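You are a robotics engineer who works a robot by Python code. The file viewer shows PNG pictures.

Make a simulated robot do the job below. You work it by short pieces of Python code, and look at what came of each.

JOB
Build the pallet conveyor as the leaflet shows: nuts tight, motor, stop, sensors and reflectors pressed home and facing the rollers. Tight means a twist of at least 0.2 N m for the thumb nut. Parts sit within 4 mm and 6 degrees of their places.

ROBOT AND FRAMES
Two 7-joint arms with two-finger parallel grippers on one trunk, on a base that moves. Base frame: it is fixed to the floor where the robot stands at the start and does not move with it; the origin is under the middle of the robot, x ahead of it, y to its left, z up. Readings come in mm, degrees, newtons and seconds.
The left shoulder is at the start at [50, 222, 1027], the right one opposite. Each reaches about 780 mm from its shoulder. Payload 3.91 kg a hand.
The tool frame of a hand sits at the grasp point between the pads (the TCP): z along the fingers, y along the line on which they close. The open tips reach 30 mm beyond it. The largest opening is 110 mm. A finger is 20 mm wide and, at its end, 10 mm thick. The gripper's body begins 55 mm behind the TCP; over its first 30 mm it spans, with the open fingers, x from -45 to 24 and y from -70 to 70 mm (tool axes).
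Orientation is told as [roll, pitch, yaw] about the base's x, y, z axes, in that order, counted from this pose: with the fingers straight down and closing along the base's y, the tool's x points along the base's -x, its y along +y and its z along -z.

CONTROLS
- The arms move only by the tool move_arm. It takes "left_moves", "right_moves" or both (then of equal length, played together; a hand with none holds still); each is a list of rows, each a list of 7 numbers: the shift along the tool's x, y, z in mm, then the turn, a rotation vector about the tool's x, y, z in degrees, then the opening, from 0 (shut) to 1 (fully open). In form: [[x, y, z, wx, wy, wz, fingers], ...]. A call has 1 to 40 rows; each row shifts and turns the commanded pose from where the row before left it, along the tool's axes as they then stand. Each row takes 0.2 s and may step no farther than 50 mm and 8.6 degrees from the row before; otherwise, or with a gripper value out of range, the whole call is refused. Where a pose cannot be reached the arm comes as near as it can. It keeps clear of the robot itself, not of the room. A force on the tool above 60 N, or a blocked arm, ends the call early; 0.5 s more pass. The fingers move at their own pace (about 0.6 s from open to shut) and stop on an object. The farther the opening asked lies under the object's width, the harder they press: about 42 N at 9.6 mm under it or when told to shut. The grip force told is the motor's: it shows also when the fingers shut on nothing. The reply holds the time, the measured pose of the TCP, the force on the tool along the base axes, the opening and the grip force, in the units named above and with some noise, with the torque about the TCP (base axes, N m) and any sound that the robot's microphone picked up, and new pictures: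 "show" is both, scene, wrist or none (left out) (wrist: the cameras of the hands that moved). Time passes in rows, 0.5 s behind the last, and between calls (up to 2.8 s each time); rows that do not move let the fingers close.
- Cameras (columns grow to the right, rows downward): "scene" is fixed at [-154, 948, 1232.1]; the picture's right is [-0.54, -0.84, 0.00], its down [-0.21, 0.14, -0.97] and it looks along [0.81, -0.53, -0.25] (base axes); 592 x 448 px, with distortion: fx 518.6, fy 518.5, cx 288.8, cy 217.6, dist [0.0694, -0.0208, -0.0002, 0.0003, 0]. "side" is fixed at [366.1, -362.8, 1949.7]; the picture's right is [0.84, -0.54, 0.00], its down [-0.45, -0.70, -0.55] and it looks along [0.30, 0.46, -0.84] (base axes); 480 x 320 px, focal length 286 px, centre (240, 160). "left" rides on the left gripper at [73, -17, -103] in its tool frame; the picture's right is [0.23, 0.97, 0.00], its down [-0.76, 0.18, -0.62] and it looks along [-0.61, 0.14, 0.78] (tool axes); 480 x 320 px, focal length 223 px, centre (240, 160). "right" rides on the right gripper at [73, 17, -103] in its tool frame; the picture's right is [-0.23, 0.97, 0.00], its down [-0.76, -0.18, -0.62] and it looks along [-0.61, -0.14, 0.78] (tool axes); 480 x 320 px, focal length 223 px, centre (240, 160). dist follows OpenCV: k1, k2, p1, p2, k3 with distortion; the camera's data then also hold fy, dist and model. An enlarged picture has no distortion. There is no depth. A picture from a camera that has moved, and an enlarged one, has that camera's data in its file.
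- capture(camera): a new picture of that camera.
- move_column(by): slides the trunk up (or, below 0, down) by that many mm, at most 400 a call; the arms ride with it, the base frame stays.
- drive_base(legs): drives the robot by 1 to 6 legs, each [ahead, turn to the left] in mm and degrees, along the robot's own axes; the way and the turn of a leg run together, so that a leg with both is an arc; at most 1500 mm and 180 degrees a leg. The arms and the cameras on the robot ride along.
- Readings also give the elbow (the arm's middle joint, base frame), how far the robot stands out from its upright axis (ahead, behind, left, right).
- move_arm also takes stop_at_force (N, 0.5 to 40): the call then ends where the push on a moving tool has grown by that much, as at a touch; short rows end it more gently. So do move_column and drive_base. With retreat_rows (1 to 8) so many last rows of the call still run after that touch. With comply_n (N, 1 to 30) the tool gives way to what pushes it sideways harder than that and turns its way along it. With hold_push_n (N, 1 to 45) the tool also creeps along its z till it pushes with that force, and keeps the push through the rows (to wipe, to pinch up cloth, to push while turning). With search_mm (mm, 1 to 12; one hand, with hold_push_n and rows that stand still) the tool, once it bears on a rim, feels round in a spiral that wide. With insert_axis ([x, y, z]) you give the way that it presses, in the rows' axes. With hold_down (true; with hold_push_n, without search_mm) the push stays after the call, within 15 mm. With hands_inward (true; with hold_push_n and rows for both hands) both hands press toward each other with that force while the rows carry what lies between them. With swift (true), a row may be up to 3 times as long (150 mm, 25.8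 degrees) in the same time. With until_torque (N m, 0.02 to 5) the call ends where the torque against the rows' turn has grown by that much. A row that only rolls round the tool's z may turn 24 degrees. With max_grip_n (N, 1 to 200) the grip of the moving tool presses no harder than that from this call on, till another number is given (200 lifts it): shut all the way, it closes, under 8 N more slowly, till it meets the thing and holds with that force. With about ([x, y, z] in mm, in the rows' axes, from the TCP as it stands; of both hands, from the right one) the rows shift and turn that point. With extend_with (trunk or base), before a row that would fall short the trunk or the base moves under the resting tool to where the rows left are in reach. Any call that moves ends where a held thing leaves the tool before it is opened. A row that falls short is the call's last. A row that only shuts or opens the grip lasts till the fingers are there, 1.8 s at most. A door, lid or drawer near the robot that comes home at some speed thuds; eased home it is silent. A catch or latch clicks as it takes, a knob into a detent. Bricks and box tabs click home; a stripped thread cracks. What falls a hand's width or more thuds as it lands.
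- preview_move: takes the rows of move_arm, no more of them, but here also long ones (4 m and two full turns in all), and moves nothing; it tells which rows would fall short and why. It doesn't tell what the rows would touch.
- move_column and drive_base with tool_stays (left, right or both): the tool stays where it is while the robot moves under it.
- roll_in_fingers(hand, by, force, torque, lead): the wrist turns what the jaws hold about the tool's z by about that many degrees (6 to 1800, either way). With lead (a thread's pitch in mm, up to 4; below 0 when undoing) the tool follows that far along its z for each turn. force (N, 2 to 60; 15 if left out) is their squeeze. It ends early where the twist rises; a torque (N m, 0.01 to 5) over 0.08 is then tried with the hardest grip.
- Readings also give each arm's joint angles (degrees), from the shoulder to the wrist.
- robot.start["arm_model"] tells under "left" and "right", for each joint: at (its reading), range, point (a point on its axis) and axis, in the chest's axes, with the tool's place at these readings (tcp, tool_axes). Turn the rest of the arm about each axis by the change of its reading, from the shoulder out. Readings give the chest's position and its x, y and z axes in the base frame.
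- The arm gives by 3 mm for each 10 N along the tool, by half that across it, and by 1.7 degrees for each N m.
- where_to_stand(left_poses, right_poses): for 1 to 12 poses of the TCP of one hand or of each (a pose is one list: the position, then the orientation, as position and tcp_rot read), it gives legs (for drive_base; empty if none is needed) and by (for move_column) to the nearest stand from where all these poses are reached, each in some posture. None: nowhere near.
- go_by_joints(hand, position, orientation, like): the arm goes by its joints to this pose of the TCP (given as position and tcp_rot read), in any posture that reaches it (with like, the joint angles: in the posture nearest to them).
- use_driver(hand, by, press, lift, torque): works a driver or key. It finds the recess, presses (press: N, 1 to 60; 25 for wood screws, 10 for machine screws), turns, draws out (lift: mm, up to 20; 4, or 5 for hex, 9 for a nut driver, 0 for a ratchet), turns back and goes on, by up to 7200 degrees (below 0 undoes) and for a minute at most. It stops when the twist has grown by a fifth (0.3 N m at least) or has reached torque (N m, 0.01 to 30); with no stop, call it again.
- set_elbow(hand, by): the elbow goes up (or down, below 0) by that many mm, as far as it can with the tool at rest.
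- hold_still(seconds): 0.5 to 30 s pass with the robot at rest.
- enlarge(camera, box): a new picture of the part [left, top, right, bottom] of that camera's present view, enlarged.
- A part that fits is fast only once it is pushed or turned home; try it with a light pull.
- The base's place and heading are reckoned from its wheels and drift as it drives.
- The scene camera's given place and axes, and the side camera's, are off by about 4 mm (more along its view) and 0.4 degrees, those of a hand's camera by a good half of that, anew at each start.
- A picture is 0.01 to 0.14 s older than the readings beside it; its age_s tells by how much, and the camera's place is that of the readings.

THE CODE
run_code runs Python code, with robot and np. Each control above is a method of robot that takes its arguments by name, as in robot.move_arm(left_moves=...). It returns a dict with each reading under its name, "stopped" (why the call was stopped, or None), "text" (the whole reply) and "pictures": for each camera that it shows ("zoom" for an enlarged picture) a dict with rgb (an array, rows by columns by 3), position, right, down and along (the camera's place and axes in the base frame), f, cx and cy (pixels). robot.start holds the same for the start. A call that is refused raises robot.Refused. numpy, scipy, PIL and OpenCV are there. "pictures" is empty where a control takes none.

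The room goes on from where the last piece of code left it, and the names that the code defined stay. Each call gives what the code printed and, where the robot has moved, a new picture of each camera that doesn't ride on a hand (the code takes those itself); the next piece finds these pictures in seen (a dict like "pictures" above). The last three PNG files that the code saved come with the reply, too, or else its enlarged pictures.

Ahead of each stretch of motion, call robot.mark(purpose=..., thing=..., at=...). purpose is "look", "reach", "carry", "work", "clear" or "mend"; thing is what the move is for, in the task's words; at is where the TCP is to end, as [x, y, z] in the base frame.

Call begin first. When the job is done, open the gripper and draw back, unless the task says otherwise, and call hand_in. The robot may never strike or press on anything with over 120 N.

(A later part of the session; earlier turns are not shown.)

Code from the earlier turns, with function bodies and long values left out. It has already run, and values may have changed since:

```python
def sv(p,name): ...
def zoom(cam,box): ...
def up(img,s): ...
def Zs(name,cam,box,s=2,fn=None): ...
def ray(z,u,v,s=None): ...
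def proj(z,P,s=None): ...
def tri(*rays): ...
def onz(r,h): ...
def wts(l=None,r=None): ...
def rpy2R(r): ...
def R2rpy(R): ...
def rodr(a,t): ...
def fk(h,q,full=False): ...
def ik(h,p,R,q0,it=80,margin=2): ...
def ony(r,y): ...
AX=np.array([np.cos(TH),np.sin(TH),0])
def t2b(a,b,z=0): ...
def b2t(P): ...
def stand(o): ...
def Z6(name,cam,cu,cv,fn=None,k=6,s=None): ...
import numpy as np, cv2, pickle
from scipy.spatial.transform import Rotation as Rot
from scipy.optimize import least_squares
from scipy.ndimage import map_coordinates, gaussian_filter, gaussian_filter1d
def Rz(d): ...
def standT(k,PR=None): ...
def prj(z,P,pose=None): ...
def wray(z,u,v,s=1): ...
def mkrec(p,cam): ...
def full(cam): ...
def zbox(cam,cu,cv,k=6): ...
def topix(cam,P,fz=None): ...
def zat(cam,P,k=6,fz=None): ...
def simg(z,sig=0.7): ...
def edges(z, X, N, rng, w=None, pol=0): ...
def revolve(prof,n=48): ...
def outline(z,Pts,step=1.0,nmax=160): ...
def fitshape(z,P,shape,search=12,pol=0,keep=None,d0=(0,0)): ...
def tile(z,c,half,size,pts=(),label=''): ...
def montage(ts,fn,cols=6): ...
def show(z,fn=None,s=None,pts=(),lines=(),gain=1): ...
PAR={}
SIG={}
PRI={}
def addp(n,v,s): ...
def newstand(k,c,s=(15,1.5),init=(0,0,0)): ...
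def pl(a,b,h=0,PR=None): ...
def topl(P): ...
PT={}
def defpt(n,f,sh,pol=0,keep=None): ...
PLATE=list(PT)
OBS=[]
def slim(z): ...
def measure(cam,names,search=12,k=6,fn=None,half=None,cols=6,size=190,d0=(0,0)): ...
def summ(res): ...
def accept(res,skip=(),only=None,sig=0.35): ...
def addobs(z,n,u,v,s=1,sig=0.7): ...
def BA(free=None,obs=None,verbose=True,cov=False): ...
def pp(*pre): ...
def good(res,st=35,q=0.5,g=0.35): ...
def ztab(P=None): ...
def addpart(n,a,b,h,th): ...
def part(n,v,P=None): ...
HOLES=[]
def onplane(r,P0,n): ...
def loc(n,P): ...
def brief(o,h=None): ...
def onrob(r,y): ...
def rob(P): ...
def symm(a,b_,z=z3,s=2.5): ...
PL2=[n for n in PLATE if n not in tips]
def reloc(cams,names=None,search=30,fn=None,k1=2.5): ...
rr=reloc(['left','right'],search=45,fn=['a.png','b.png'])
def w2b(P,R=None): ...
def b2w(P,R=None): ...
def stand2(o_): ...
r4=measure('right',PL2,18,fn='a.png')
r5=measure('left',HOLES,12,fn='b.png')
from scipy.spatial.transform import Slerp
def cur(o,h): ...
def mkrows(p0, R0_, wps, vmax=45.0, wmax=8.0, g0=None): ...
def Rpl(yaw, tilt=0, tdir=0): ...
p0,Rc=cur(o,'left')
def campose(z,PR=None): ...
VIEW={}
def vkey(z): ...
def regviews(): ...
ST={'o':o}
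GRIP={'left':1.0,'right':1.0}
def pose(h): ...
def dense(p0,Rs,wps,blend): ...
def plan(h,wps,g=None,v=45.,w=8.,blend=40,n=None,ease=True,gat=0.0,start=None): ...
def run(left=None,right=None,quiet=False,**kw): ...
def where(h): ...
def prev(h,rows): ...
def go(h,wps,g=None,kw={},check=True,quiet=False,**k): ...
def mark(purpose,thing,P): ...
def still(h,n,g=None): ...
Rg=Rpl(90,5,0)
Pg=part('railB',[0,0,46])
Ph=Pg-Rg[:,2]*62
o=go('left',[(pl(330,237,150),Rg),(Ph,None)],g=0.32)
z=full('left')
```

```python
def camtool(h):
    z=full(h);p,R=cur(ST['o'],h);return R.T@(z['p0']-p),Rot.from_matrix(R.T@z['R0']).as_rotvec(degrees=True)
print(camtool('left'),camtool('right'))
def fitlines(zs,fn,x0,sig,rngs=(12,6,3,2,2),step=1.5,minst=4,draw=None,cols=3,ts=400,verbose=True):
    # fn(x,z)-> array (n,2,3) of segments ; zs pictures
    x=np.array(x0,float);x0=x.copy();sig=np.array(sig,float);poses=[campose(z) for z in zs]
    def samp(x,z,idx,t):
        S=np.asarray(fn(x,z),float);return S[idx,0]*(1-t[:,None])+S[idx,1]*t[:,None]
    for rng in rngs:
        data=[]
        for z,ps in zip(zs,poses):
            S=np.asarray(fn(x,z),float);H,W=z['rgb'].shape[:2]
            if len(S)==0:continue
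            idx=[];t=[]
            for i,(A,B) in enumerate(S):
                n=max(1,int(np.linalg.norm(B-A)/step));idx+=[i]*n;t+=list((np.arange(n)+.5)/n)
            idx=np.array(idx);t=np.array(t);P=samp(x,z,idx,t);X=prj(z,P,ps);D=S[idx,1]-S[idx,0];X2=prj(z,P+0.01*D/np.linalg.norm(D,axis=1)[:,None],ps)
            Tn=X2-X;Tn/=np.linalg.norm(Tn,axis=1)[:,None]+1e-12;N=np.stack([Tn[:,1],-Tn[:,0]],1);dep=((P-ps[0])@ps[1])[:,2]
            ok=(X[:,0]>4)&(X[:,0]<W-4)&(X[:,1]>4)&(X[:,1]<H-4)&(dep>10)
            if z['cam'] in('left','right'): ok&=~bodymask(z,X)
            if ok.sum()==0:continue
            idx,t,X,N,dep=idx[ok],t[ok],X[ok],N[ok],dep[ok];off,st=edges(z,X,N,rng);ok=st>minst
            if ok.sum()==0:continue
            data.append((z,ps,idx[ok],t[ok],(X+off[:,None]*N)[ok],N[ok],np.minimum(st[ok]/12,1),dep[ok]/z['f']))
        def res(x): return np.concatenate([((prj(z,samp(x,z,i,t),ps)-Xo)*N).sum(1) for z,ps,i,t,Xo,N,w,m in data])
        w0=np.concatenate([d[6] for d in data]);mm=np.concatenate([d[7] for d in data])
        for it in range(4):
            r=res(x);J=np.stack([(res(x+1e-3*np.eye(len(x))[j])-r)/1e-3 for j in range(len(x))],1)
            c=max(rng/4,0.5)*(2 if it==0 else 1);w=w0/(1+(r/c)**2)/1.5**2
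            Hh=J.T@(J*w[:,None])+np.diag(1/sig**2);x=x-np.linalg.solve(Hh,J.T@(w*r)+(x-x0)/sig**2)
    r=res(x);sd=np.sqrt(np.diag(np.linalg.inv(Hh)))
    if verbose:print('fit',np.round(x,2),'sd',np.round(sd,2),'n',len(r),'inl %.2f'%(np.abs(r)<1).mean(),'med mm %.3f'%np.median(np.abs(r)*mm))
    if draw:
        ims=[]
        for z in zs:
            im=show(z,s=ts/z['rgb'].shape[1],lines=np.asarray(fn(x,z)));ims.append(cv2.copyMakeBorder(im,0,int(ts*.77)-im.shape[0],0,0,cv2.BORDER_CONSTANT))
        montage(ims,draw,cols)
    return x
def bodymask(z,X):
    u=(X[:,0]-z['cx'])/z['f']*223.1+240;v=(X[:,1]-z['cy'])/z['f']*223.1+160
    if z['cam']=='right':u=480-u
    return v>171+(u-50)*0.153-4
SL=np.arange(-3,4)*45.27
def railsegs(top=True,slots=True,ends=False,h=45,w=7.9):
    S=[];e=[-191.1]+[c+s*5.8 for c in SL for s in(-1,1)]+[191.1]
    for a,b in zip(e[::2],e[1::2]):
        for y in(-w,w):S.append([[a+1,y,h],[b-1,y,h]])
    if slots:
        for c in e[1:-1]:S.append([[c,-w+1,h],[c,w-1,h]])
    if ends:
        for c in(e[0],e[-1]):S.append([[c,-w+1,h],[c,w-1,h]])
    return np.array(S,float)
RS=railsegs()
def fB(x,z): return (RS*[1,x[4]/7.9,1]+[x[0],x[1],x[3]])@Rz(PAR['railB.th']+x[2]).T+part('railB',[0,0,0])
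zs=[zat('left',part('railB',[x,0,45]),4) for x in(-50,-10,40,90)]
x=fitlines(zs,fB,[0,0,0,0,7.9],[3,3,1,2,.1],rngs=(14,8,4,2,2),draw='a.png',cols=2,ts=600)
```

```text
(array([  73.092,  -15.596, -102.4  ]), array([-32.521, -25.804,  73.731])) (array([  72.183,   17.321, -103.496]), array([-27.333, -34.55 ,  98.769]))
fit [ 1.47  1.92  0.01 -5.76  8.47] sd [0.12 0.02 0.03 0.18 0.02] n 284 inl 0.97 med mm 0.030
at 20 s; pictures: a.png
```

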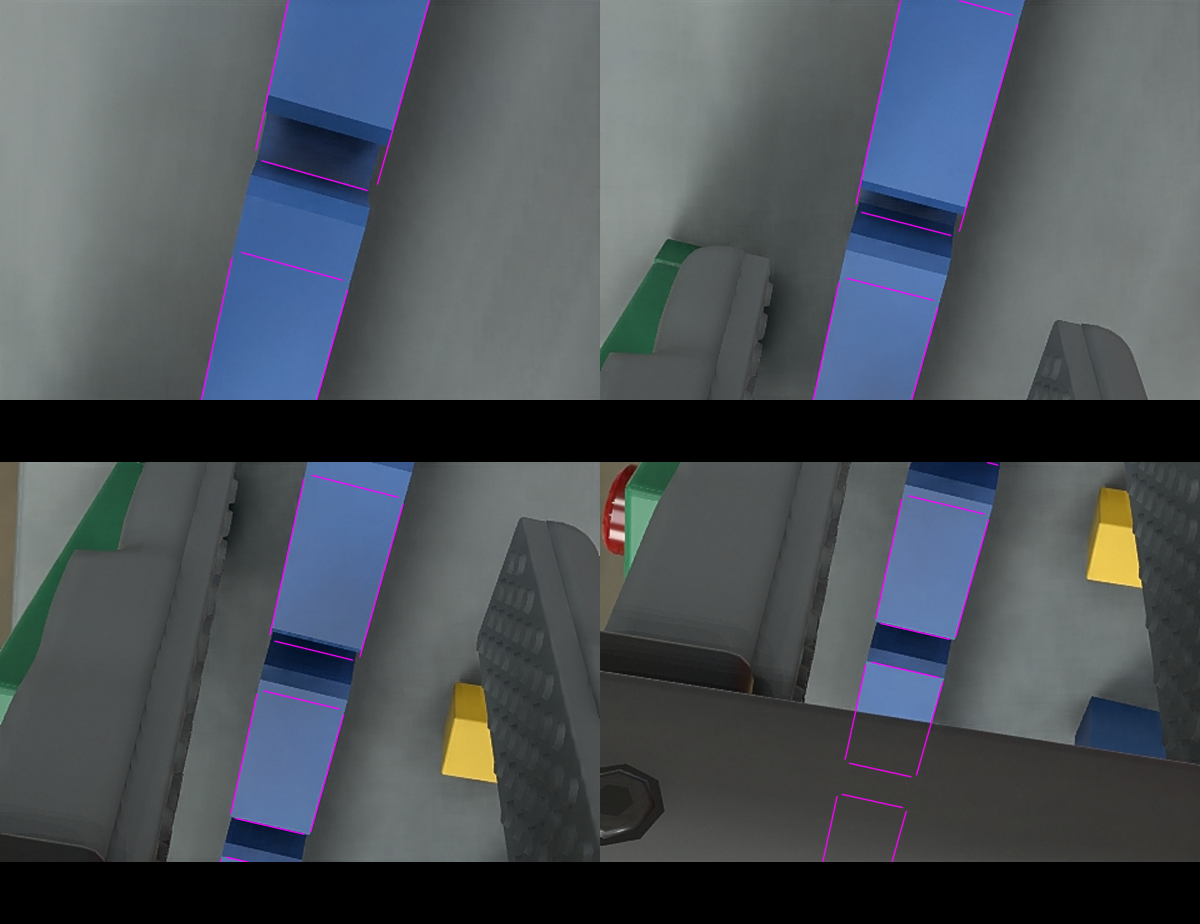

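```python
def railsegs2(w=7.9):
    S=list(railsegs(w=w))
    for c in SL:
        for s in(-1,1):S.append([[c+s*3.55,-w+1,42.75],[c+s*3.55,w-1,42.75]])
    return np.array(S)
RS=railsegs2()
def edgescore(zs,segs,step=2):
    tot=[]
    for z in zs:
        ps=campose(z);H,W=z['rgb'].shape[:2];S=np.asarray(segs(z) if callable(segs) else segs)
        t=np.linspace(.1,.9,7);P=(S[:,0,None]*(1-t[:,None])+S[:,1,None]*t[:,None]);D=np.repeat((S[:,1]-S[:,0])[:,None],7,1)
        P=P.reshape(-1,3);D=D.reshape(-1,3);X=prj(z,P,ps);T_=prj(z,P+1e-3*D,ps)-X;T_/=np.linalg.norm(T_,axis=1)[:,None];N=np.stack([T_[:,1],-T_[:,0]],1)
        ok=(X[:,0]>4)&(X[:,0]<W-4)&(X[:,1]>4)&(X[:,1]<H-4)&(((P-ps[0])@ps[1])[:,2]>10)
        if z['cam'] in('left','right'):ok&=~bodymask(z,X)
        X,N=X[ok],N[ok];g=simg(z,1.0)
        f=lambda S:np.stack([map_coordinates(g[...,c],[S[:,1]-.5,S[:,0]-.5],order=1,mode='nearest') for c in range(3)],-1)
        tot+=list(np.sqrt(np.linalg.norm(f(X+N)-f(X-N),axis=1)))
    return np.mean(tot) if tot else 0
cross=np.abs(RS[:,0,1]-RS[:,1,1])>1
xs=np.arange(-10,10.1,.25);sc=[edgescore(zs,fB([x_,1.5,0,0,7.9],None)[cross]) for x_ in xs];x0=xs[np.argmax(sc)];print(x0,np.round(sc,1))
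x=fitlines(zs,fB,[x0,1.5,0,0,7.9],[3,3,1,2,.1],rngs=(5,3,2,2),draw='a.png',cols=2,ts=600)
zc_=zat('scene',topl([0,0,0])*0+pose('left')[0]);p,R=pose('left')
fing=lambda p,R,g:[[p+R@[x,s*g/2,z_] for x,z_ in((-10,-30),(-10,30),(10,30),(10,-30))] for s in(-1,1)]
show(zc_,'b.png',lines=fing(p,R,34.9),gain=1.4)
```

```text
-4.5 [1.2 1.3 1.3 1.6 2.2 2.6 2.7 2.2 1.8 1.5 1.5 1.6 1.6 1.9 1.9 1.8 2.2 2.6 2.6 2.7 3.3 4.1 4.4 4.4 4.2 3.7 2.8 2.  1.4 1.4 1.5 1.4 1.3 1.5 1.8 1.9 1.8 1.6 1.5
 1.5 1.6 1.6 1.7 1.6 1.4 1.4 1.5 1.4 1.4 1.7 2.3 2.6 2.6 2.4 2.  1.6 1.3 1.2 1.2 1.2 1.1 1.2 1.5 1.7 1.8 1.8 1.7 1.6 1.5 1.4 1.3 1.2 1.  0.9 0.8 0.8 0.8 0.8
 0.8 0.8 0.8]
fit [-4.8   1.79  0.01  0.8   8.16] sd [0.07 0.02 0.02 0.12 0.02] n 360 inl 0.93 med mm 0.017
at 20 s; pictures: a.png, b.png
```

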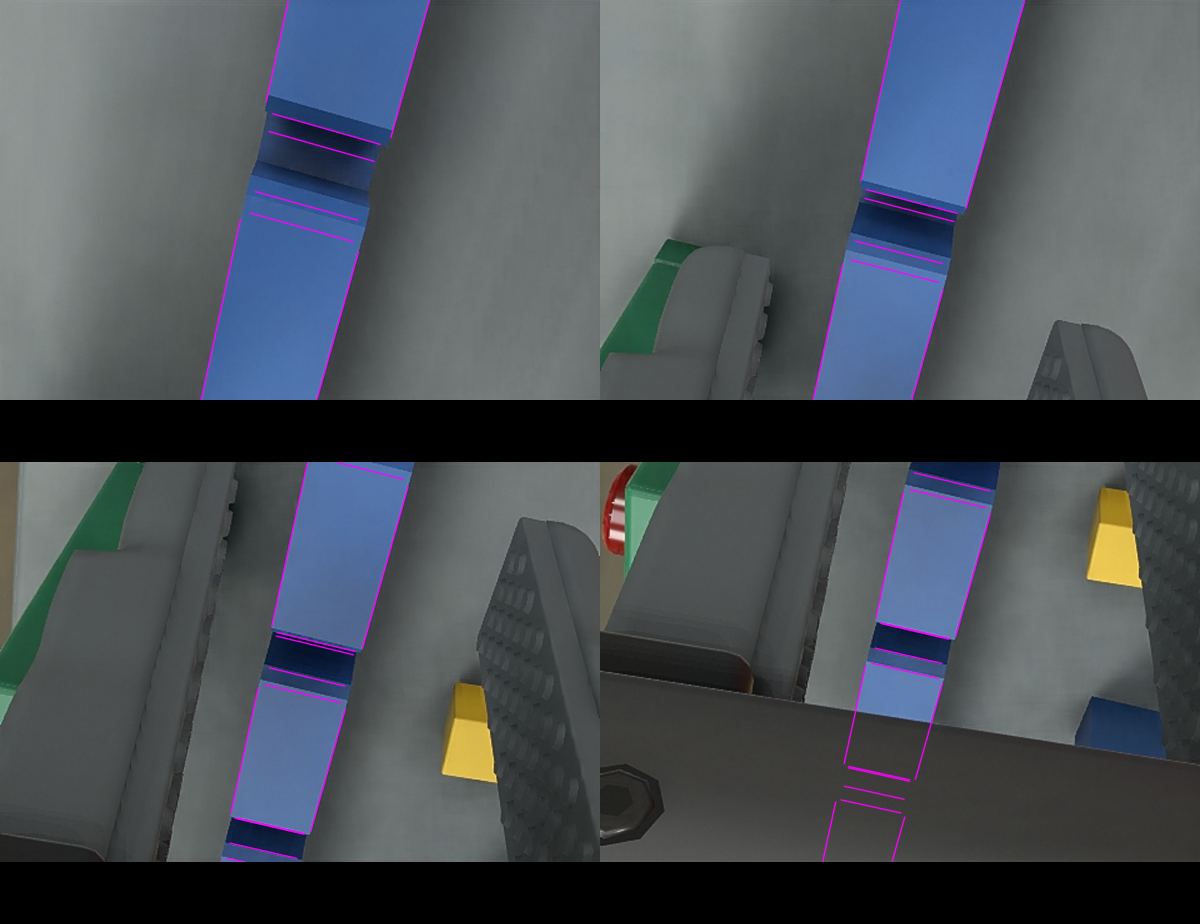

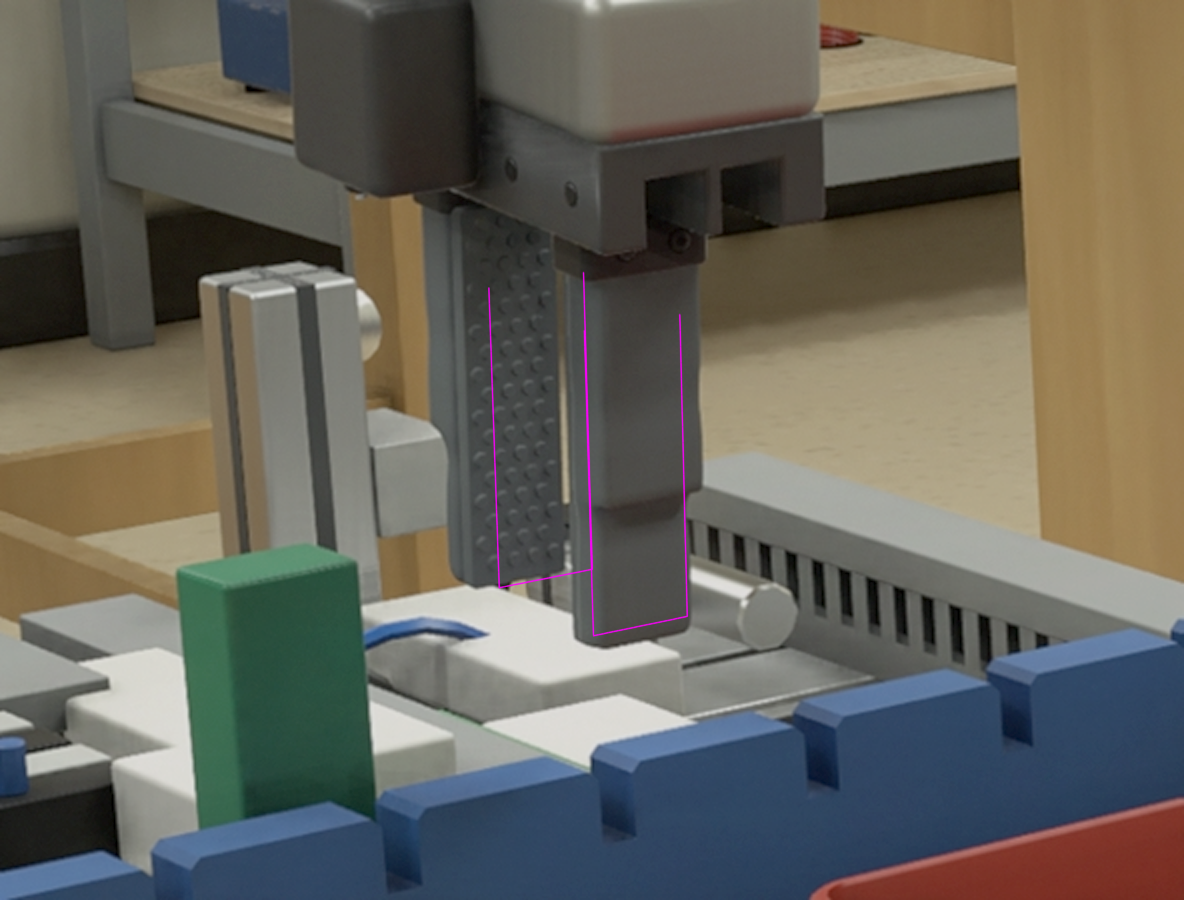

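```python
best=max(((edgescore(zs,fB([x_,1.7,0,z_,7.9],None)[cross]),x_,z_) for x_ in np.arange(-10,0,.5) for z_ in np.arange(-2,8.1,.5)));print(best)
x=fitlines(zs,fB,[best[1],1.7,0,best[2],7.9],[3,3,1,2,.3],rngs=(4,3,2,2),draw='a.png',cols=2,ts=600)
# fingers in the hand camera
zf=[zat('left',p+R@[0,s*17,15],3) for s in(-1,1)]
montage([show(z,s=1.25,lines=fing(p,R,34.9),gain=1.5) for z in zf],'b.png',2)
```

```text
(np.float32(6.8394065), np.float64(-7.0), np.float64(3.0))
fit [-6.95  1.74  0.01  3.06  8.06] sd [0.06 0.02 0.02 0.11 0.02] n 434 inl 0.89 med mm 0.015
at 20 s; pictures: a.png, b.png
```

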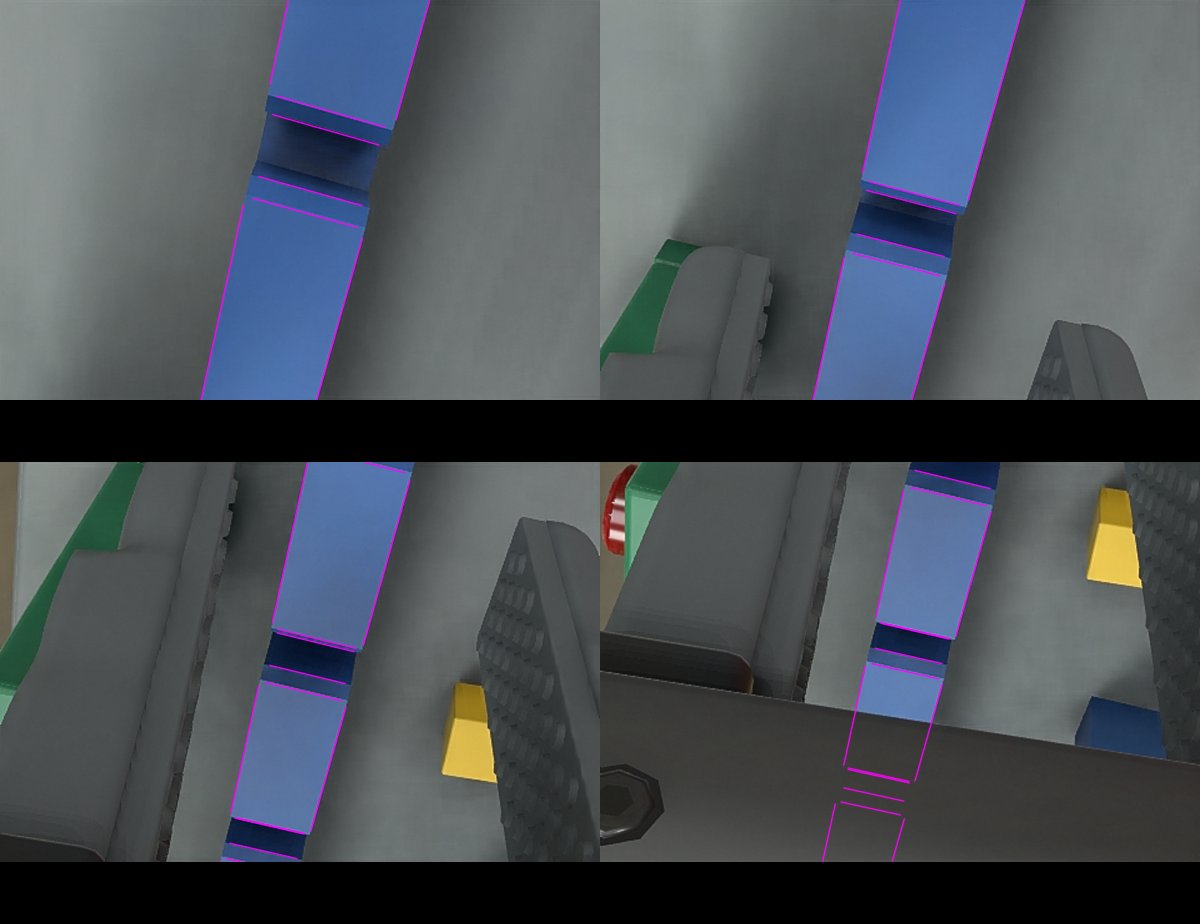

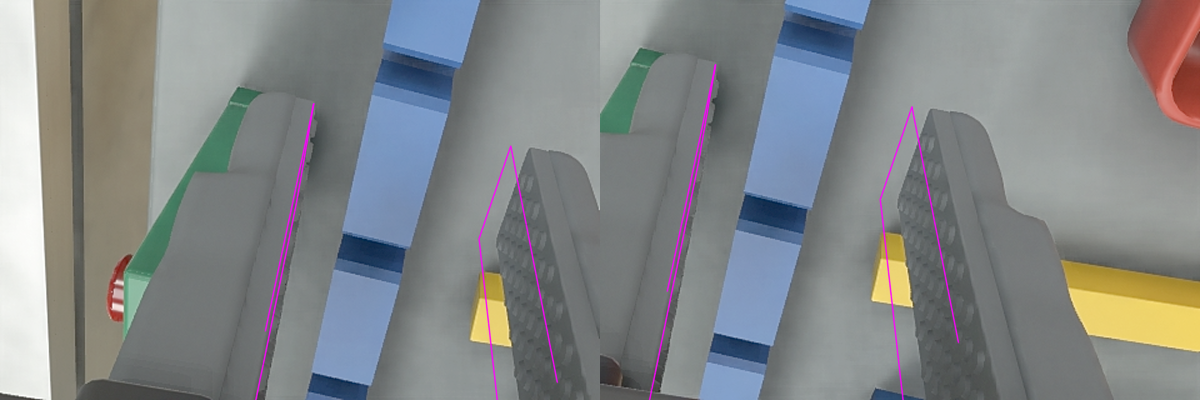

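```python
xB=x.copy();zsB=zs
o=robot.hold_still(seconds=0.5);ST['o']=o
p,R=pose('left');print(camtool('left'),camtool('right'))
zf=[zat('left',p+R@[0,s*19,22],6) for s in(-1,1)]
pr,Rr=pose('right');zfr=[zat('right',pr+Rr@[0,s*57,22],6) for s in(-1,1)]
montage([show(z,s=1.25,gain=1.5) for z in zf+zfr],'a.png',2)
```

```text
(array([  73.07 ,  -15.544, -102.419]), array([-32.473, -25.764,  73.755])) (array([  72.364,   17.502, -103.34 ]), array([-27.332, -34.68 ,  98.725]))
at 20 s; pictures: scene, side, a.png
```

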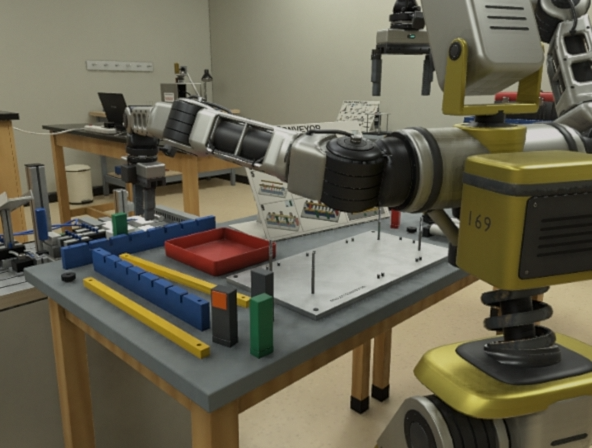

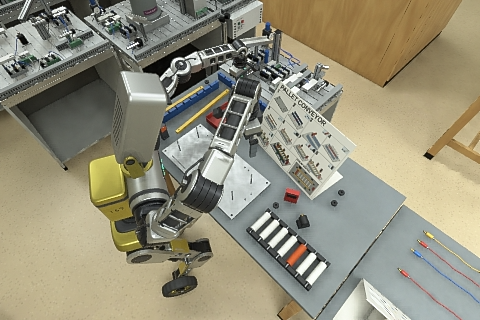

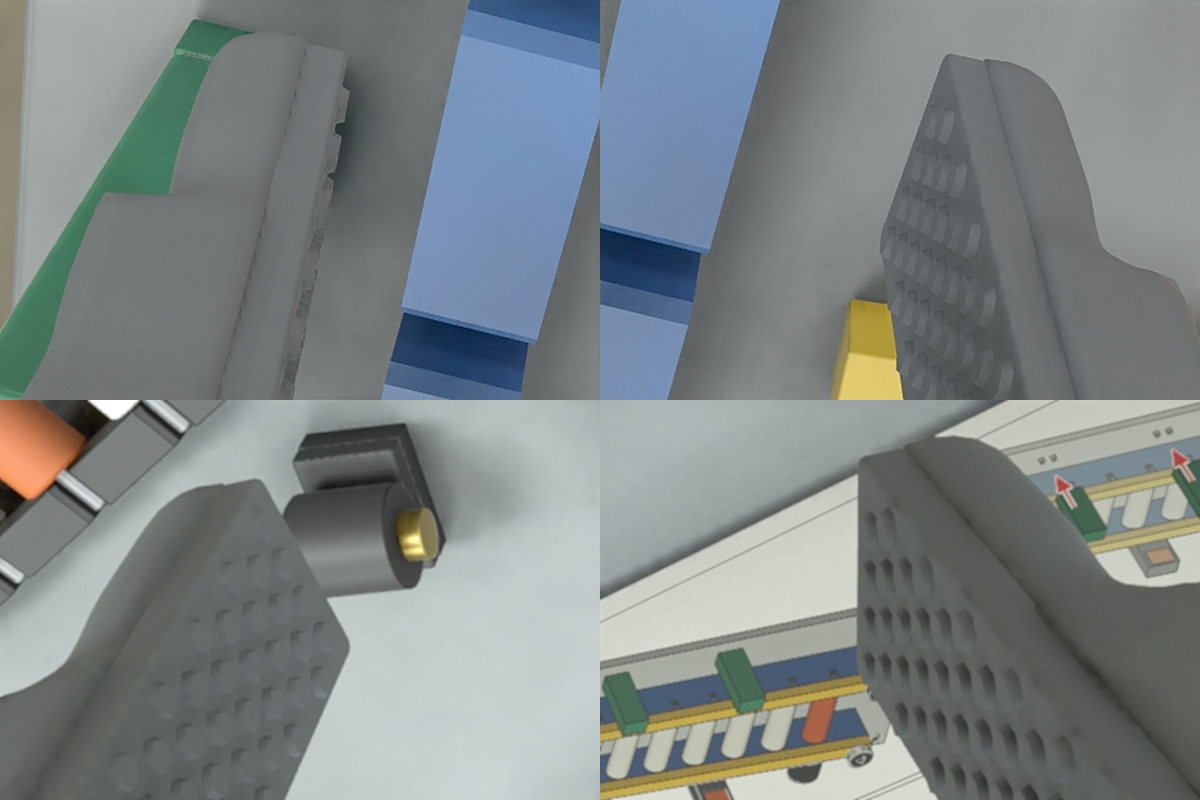

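```python
NOM={}
for h,sg in(('left',-1),('right',1)):
    al=np.array([-0.6067,-sg*0.1412,0.7823]);ri=np.array([-sg*0.2267,0.974,0]);dn=np.cross(al,ri)
    NOM[h]=(np.array([73,17.*sg,-103]),Rot.from_matrix(np.array([ri,dn,al]).T).as_matrix())
    print(Rot.from_matrix(NOM[h][1]).as_rotvec(degrees=True))
FO=[]
def fobs(h,z,g,s,pts,sc=1.25):
    for k,uv in pts.items(): FO.append((h,dict(f=z['f'],cx=z['cx'],cy=z['cy']),g,s,k,np.array(uv)/sc))
fobs('left',zf[0],34.9,-1,dict(front=(349,52),groove=(305,41),line=(220,398)))
fobs('left',zf[1],34.9,1,dict(front=(346,52),groove=(384,59),rear=(278,243),line=(472,398)))
fobs('right',zfr[0],110,-1,dict(front=(262,77),groove=(224,84),rear=(352,246),line=(20,385)))
fobs('right',zfr[1],110,1,dict(front=(259,57),groove=(306,45),rear=(257,268),line=(585,385)))
def fcal():
    def cams(x): return {h:(NOM[h][0]+x[6*i:6*i+3],NOM[h][1]@Rot.from_rotvec(x[6*i+3:6*i+6],degrees=True).as_matrix()) for i,h in enumerate(('left','right'))}
    def res(x):
        C=cams(x);r=[]
        for h,z,g,s,k,uv in FO:
            pr_=lambda P:prj(z,np.array(P,float),C[h])
            y=s*(g/2+x[12]);yg=y+s*x[13]
            if k=='line':
                a,b=pr_([10,yg,30]),pr_([10,yg,-10]);t=(b-a)/np.linalg.norm(b-a);r+=[((uv-a)@[t[1],-t[0]])/2]
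            else: r+=list((pr_(dict(front=[10,y,30],rear=[-10,y,30],groove=[10,yg,30])[k])-uv)/1.5)
        return np.r_[r,x[:12]/np.tile([2,2,2,.25,.25,.25],2),(x[12]-1)/1,(x[13]-4)/1]
    s=least_squares(res,np.r_[np.zeros(12),1,4]);print(np.round(s.x,2));print(np.round(s.fun,1));print(np.round(np.sqrt(np.diag(np.linalg.inv(s.jac.T@s.jac))),2));return cams(s.x)
HC=fcal()
```

```text
[-32.484 -25.792  73.797]
[-27.396 -34.505  98.727]
[-0.47 -0.32  1.26 -0.08  0.   -0.08 -1.68  1.98  2.58  0.17 -0.6  -0.16  1.24  3.59]
[-0.2 -0.2  0.6  0.8  1.  -0.6  0.6 -0.1  1.4  0.1 -2.2 -1.2 -1.8 -1.6 -0.7 -1.2  0.3  0.3 -3.3 -0.6 -1.  -0.8  0.   0.2  2.6 -1.  -0.2 -0.2  0.6 -0.3  0.
 -0.3 -0.8  1.   1.3  0.7 -2.4 -0.7  0.2 -0.4]
[0.64 0.41 1.14 0.21 0.16 0.14 0.4  0.46 0.49 0.16 0.16 0.06 0.17 0.09]
at 20 s; pictures: none, as the robot has not moved
```

```python
addp('f.d',1.2,.5);addp('f.t',3.6,.5);addp('f.w',10,.3);addp('f.z',30,.7)
def handcam(h,P=None):
    P=P or PAR;t,R=NOM[h]
    return t+R@np.array([P[h+'.t'+a] for a in 'xyz']),R@Rot.from_rotvec([P[h+'.r'+a] for a in 'xyz'],degrees=True).as_matrix()
def EXTRA(P):
    C={h:handcam(h,P) for h in NOM};r=[]
    for h,z,g,s,k,uv in FO:
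        pr_=lambda Q:prj(z,np.array(Q,float),C[h])
        y=s*(g/2+P['f.d']);yg=y+s*P['f.t'];w=P['f.w'];zt=P['f.z']
        if k=='line':
            a,b=pr_([w,yg,zt]),pr_([w,yg,-10]);t=(b-a)/np.linalg.norm(b-a);r+=[((uv-a)@[t[1],-t[0]])/4]
        else: r+=list((pr_(dict(front=[w,y,zt],rear=[-w,y,zt],groove=[w,yg,zt])[k])-uv)/3)
    return np.array(r)
def BA(free=None,obs=None,verbose=True):
    obs=OBS if obs is None else obs
    free=[n for n in PAR if free is None or any(n.startswith(f) for f in free)]
    names=sorted({o['n'] for o in obs});ni=np.array([names.index(o['n']) for o in obs])
    keys={};ki=[]
    for o in obs:
        z=o['z'];key=vkey(z)
        if key not in keys:keys[key]=(len(keys),z)
        ki.append(keys[key][0])
    zs=[z for _,z in keys.values()];ki=np.array(ki)
    f=np.array([o['z']['f'] for o in obs]);cc=np.array([[o['z']['cx'],o['z']['cy']] for o in obs]);uv=np.array([o['uv'] for o in obs]);sg=np.array([o['sig'] for o in obs])
    pri=np.array([PRI[n] for n in free]);sig=np.array([SIG[n] for n in free]);cache={}
    def raw(x,j=None):
        P=dict(PAR);P.update(zip(free,x));n=None if j is None else free[j].split('.')[0]
        iscam=n is not None and (n in('left','right','scene','side','f') or n[0] in 'SV')
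        pts=cache['pts'] if iscam else np.array([PT[m](P) for m in names])
        if n is None: ps=[campose(z,P) for z in zs]
        else: ps=[campose(z,P) if n in(z['cam'],'S%d'%z['stand'],VIEW.get(vkey(z))) else q for z,q in zip(zs,cache['ps'])]
        ex=EXTRA(P) if n in(None,'left','right','f') else cache['ex']
        if n is None:cache.update(pts=pts,ps=ps,ex=ex)
        pp_=np.array([a for a,b in ps])[ki];RR=np.array([b for a,b in ps])[ki]
        d=np.einsum('ni,nij->nj',pts[ni]-pp_,RR)
        return np.r_[(d[:,:2]/d[:,2:]*f[:,None]+cc-uv).ravel(),ex]
    x=np.array([PAR[n] for n in free]);m=2*len(obs);I=np.eye(len(x))
    for it in range(7):
        r0=raw(x)
        if it in(0,1,3): J=np.stack([(raw(x+1e-4*I[j],j)-r0)/1e-4 for j in range(len(x))],1)
        e=np.linalg.norm(r0[:m].reshape(-1,2),axis=1)/sg;sc=max(2.5,np.median(e)*2);w=np.r_[np.repeat(1/sg**2/(1+(e/sc)**2),2),np.ones(len(r0)-m)]
        H=J.T@(J*w[:,None])+np.diag(1/sig**2);x=x-np.linalg.solve(H,J.T@(w*r0)+(x-pri)/sig**2)
    PAR.update(zip(free,map(float,x)));r0=raw(x);Cv=np.sqrt(np.diag(np.linalg.inv(H)))
    for o,r in zip(obs,r0[:m].reshape(-1,2)):o['r']=r
    BA.sd=dict(zip(free,Cv))
    if verbose:
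        vs=sorted({(o['vid'],o['z']['cam']) for o in obs})
        for v in (vs if verbose is True else vs[-verbose:]):
            oo=[o for o in obs if (o['vid'],o['z']['cam'])==v];e=np.array([np.linalg.norm(o['r'])*o['mmpp'] for o in oo]);print('view',v,'n',len(oo),'med mm %.2f'%np.median(e),'worst',oo[e.argmax()]['n'],'%.2f'%e.max())
for n in PAR:
    if n[0]=='V':SIG[n]=1.5 if '.t' in n else 0.15
BA(verbose=False);pp('left','right','f.','S1','pl');print(handcam('left')[0],handcam('right')[0])
def pose(h):
    z=full(h);R=z['R0']@NOM[h][1].T;return b2w(z['p0']-R@NOM[h][0],R)
x=fitlines(zsB,fB,[-7,1.7,0,3,8],[5,5,1,5,.3],rngs=(14,8,4,3,2,2))
best=max(((edgescore(zsB,fB([x_,x[1],0,z_,8],None)[cross]),x_,z_) for x_ in np.arange(-12,0,.5) for z_ in np.arange(-2,8.1,.5)));print(best)
x=fitlines(zsB,fB,[best[1],x[1],0,best[2],8],[5,5,1,5,.3],rngs=(4,3,2,2));where('left')
Pg=part('railB',[x[0],x[1]+1.0,46+x[3]]);print(topl(Pg))
```

```text
left.tx=-0.14(0.29) left.rx=0.06(0.11) left.ty=-0.06(0.54) left.ry=-0.11(0.11) left.tz=1.66(1.48) left.rz=-0.07(0.11)
right.tx=0.87(0.37) right.rx=0.10(0.12) right.ty=-0.60(0.51) right.ry=-0.10(0.12) right.tz=2.55(0.79) right.rz=-0.13(0.09)
f.d=1.17(0.24) f.t=3.55(0.17) f.w=9.96(0.13) f.z=29.70(0.65)
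S1.x=5.63(1.71) S1.y=-1.72(1.78) S1.z=0.01(0.29) S1.th=0.86(0.14)
pl.x=641.71(1.36) pl.y=278.92(1.29) pl.z=860.60(1.49) pl.th=11.75(0.11)
[  72.006  -16.912 -101.668] [  71.711   17.596 -100.637]
fit [-5.34  2.6   0.02  3.02  8.06] sd [0.06 0.02 0.02 0.11 0.02] n 434 inl 0.88 med mm 0.015
(np.float32(6.587807), np.float64(-5.5), np.float64(3.0))
fit [-5.34  2.6   0.02  3.02  8.06] sd [0.06 0.02 0.02 0.11 0.02] n 434 inl 0.88 med mm 0.015
   plate coords left [407.64 235.3   95.48] rpy [-4.91  0.12 90.06]
[411.783 229.91   37.108]
at 20 s; pictures: none, as the robot has not moved
```

```python
Pg=part('railB',[x[0],x[1]+2.5,46+x[3]])
mark('reach','far side rail',Pg)
rows=plan('left',[(Pg,Rpl(90.05,5,0))],v=22)
assert prev('left',rows)
o=run(left=rows+still('left',1)+still('left',1,0.0))
show(full('left'),'a.png');show(zat('scene',Pg,4),'b.png',gain=1.3)
```

```text
t=21.6 stop=None
 left p=[996.0, 578.7, 897.9] r=[-5.2, -0.4, 100.8] F=[0.08, -0.03, -0.11] T=[0.04, -0.02, -0.06] gap=15.8 gf=41.7
    q=[98.7, 41.9, -120.4, 36.7, -68.1, 76.1, -72.6] elbow=[693.4, 587.4, 1118.4]
 base=[318.9, 267.4, -15.1] chest=[316.3, 266.2, 1098.1]
 >> left joints allow a turn about the tool's z of: [100.0, -250.0]
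 >> stops so far: 1
   plate coords left [411.41 229.21  36.8 ] rpy [-5.2  -0.24 89.85]
at 22 s; pictures: scene, side, a.png, b.png
```

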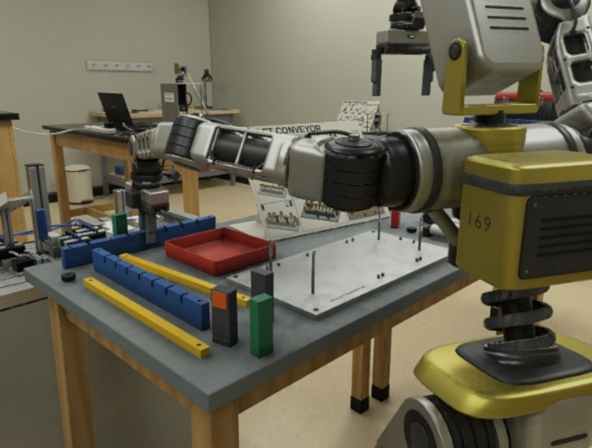

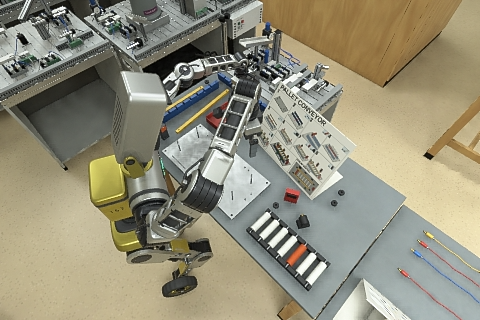

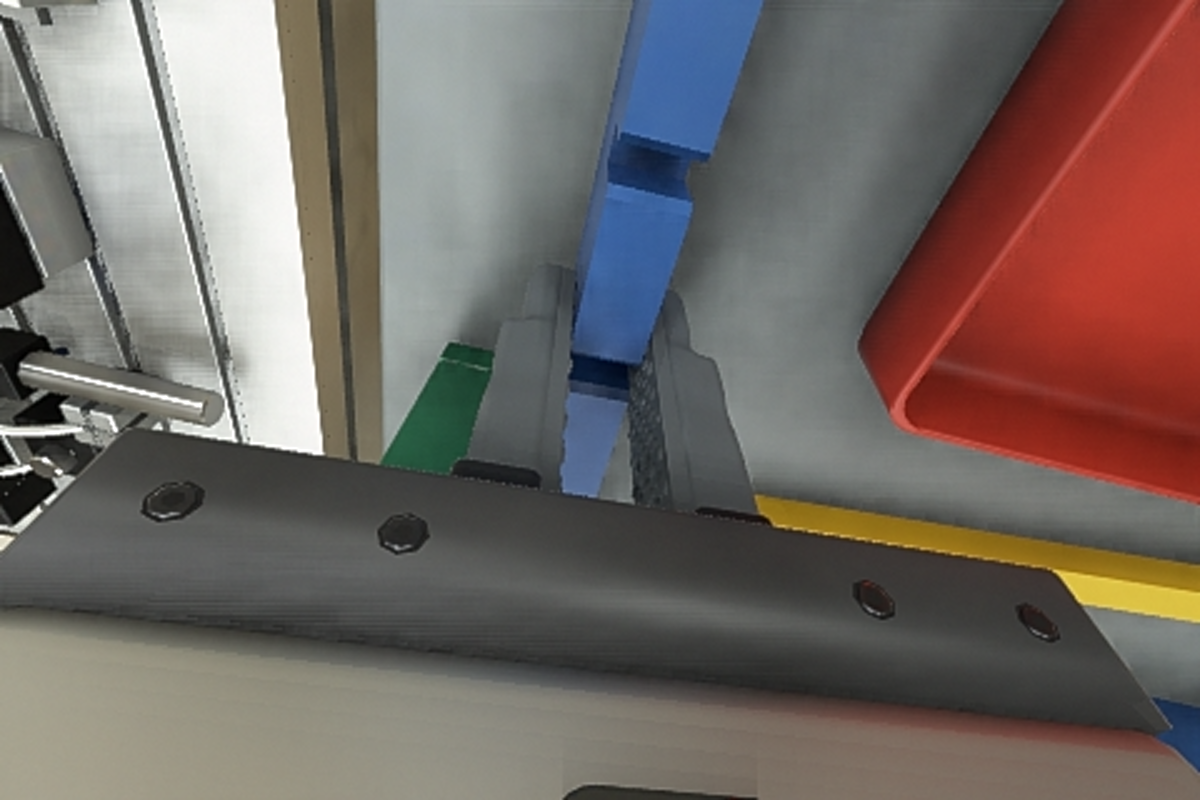

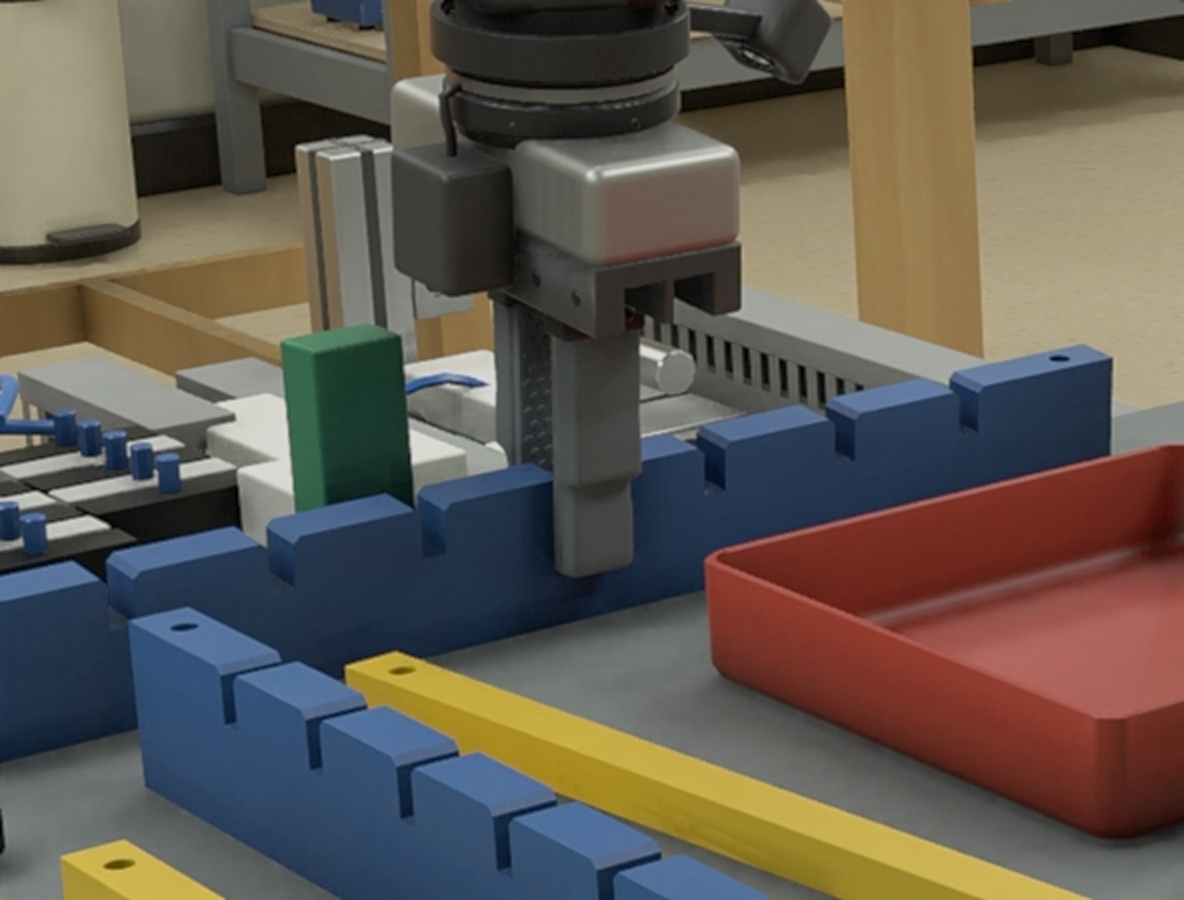

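```python
def go2(wl,wr,gl=None,gr=None,kl={},kr={},kw={},quiet=False):
    a=plan('left',wl,gl,**kl);b=plan('right',wr,gr,**kr);n=max(len(a),len(b))
    a=plan('left',wl,gl,n=n,**kl);b=plan('right',wr,gr,n=n,**kr)
    t=robot.preview_move(left_moves=a,right_moves=b)['text']
    if 'would fall short' in t: raise RuntimeError(t)
    return run(left=a,right=b,quiet=quiet,**kw)
p,R=pose('left')
mark('carry','far side rail',pl(55.4,0,135))
o=go2([(p-R[:,2]*85,None),(pl(220,215,150),Rpl(90))],[(pl(-20,-330,200),Rpl(0))],gr=0.33,kl=dict(v=[22,35],blend=30))
o=robot.drive_base(legs=[[0,26]],tool_stays='both');ST['o']=o;brief(o)
b=o['robot x, y, heading'];Rs,ts=standT(1);c=np.array([b[0],b[1],0]);d=Rs@c+ts-c
newstand(2,b[:2],init=(d[0],d[1],PAR['S1.th']));where('left');where('right');print(topl(b2w(c)))
show(full('left'),'a.png',pts=[np.array([PT[n](PAR) for n in PLATE])]);show(full('right'),'b.png',pts=[np.array([PT[n](PAR) for n in PLATE])])
```

```text
t=24.3 stop=None
 left p=[810.6, 531.5, 1011.6] r=[0.1, 0.3, 101.1] F=[-0.2, 0.7, -6.8] T=[0.0, -0.02, 0.02] gap=15.8 gf=42.4
    q=[132.8, 69.7, -123.6, 100.0, -75.1, 94.7, -37.1] elbow=[586.3, 709.0, 1174.5]
 right p=[677.6, -52.2, 1060.7] r=[-0.1, -0.1, 10.9] F=[-0.7, 0.1, -0.2] T=[-0.05, 0.02, -0.03] gap=36.0 gf=0.0
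    q=[132.9, 43.7, -119.0, 99.1, -60.4, 88.5, -158.7] elbow=[420.9, -193.6, 1248.5]
 base=[318.8, 267.5, -15.1] chest=[316.7, 266.7, 1098.8]
 >> left joints allow a turn about the tool's z of: [130.0, -210.0]
 >> right joints allow a turn about the tool's z of: [340.0, -10.0]
 >> stops so far: 1
   plate coords left [219.5  217.56 150.46] rpy [ 0.1   0.14 90.24]
   plate coords right [ -21.82 -328.98  198.71] rpy [-0.05 -0.07  0.05]
t=29.0 stop=None
 left p=[808.0, 535.6, 1011.3] r=[0.3, -0.1, 101.7] F=[0.4, -0.1, -7.5] T=[-0.01, 0.02, 0.03] gap=15.8 gf=42.2
    q=[115.1, 25.4, -113.7, 70.5, -64.7, 86.9, -50.2] elbow=[546.3, 654.5, 1211.4]
 right p=[680.9, -48.8, 1060.5] r=[-0.1, -0.1, 11.4] F=[-0.8, 0.7, 0.4] T=[0.01, 0.0, -0.01] gap=36.0 gf=0.0
    q=[149.6, 87.2, -118.6, 119.7, -71.3, 115.3, -143.9] elbow=[492.5, -226.6, 1120.4]
 base=[318.4, 267.1, 11.6] chest=[316.7, 266.5, 1098.7]
 >> stops so far: 1
   plate coords left [218.92 222.77 149.11] rpy [ 0.15 -0.2  90.94]
   plate coords right [ -17.48 -326.5   200.8 ] rpy [-0.05 -0.06  0.4 ]
[-313.774   51.428 -860.596]
at 29 s; pictures: scene, side, a.png, b.png
```

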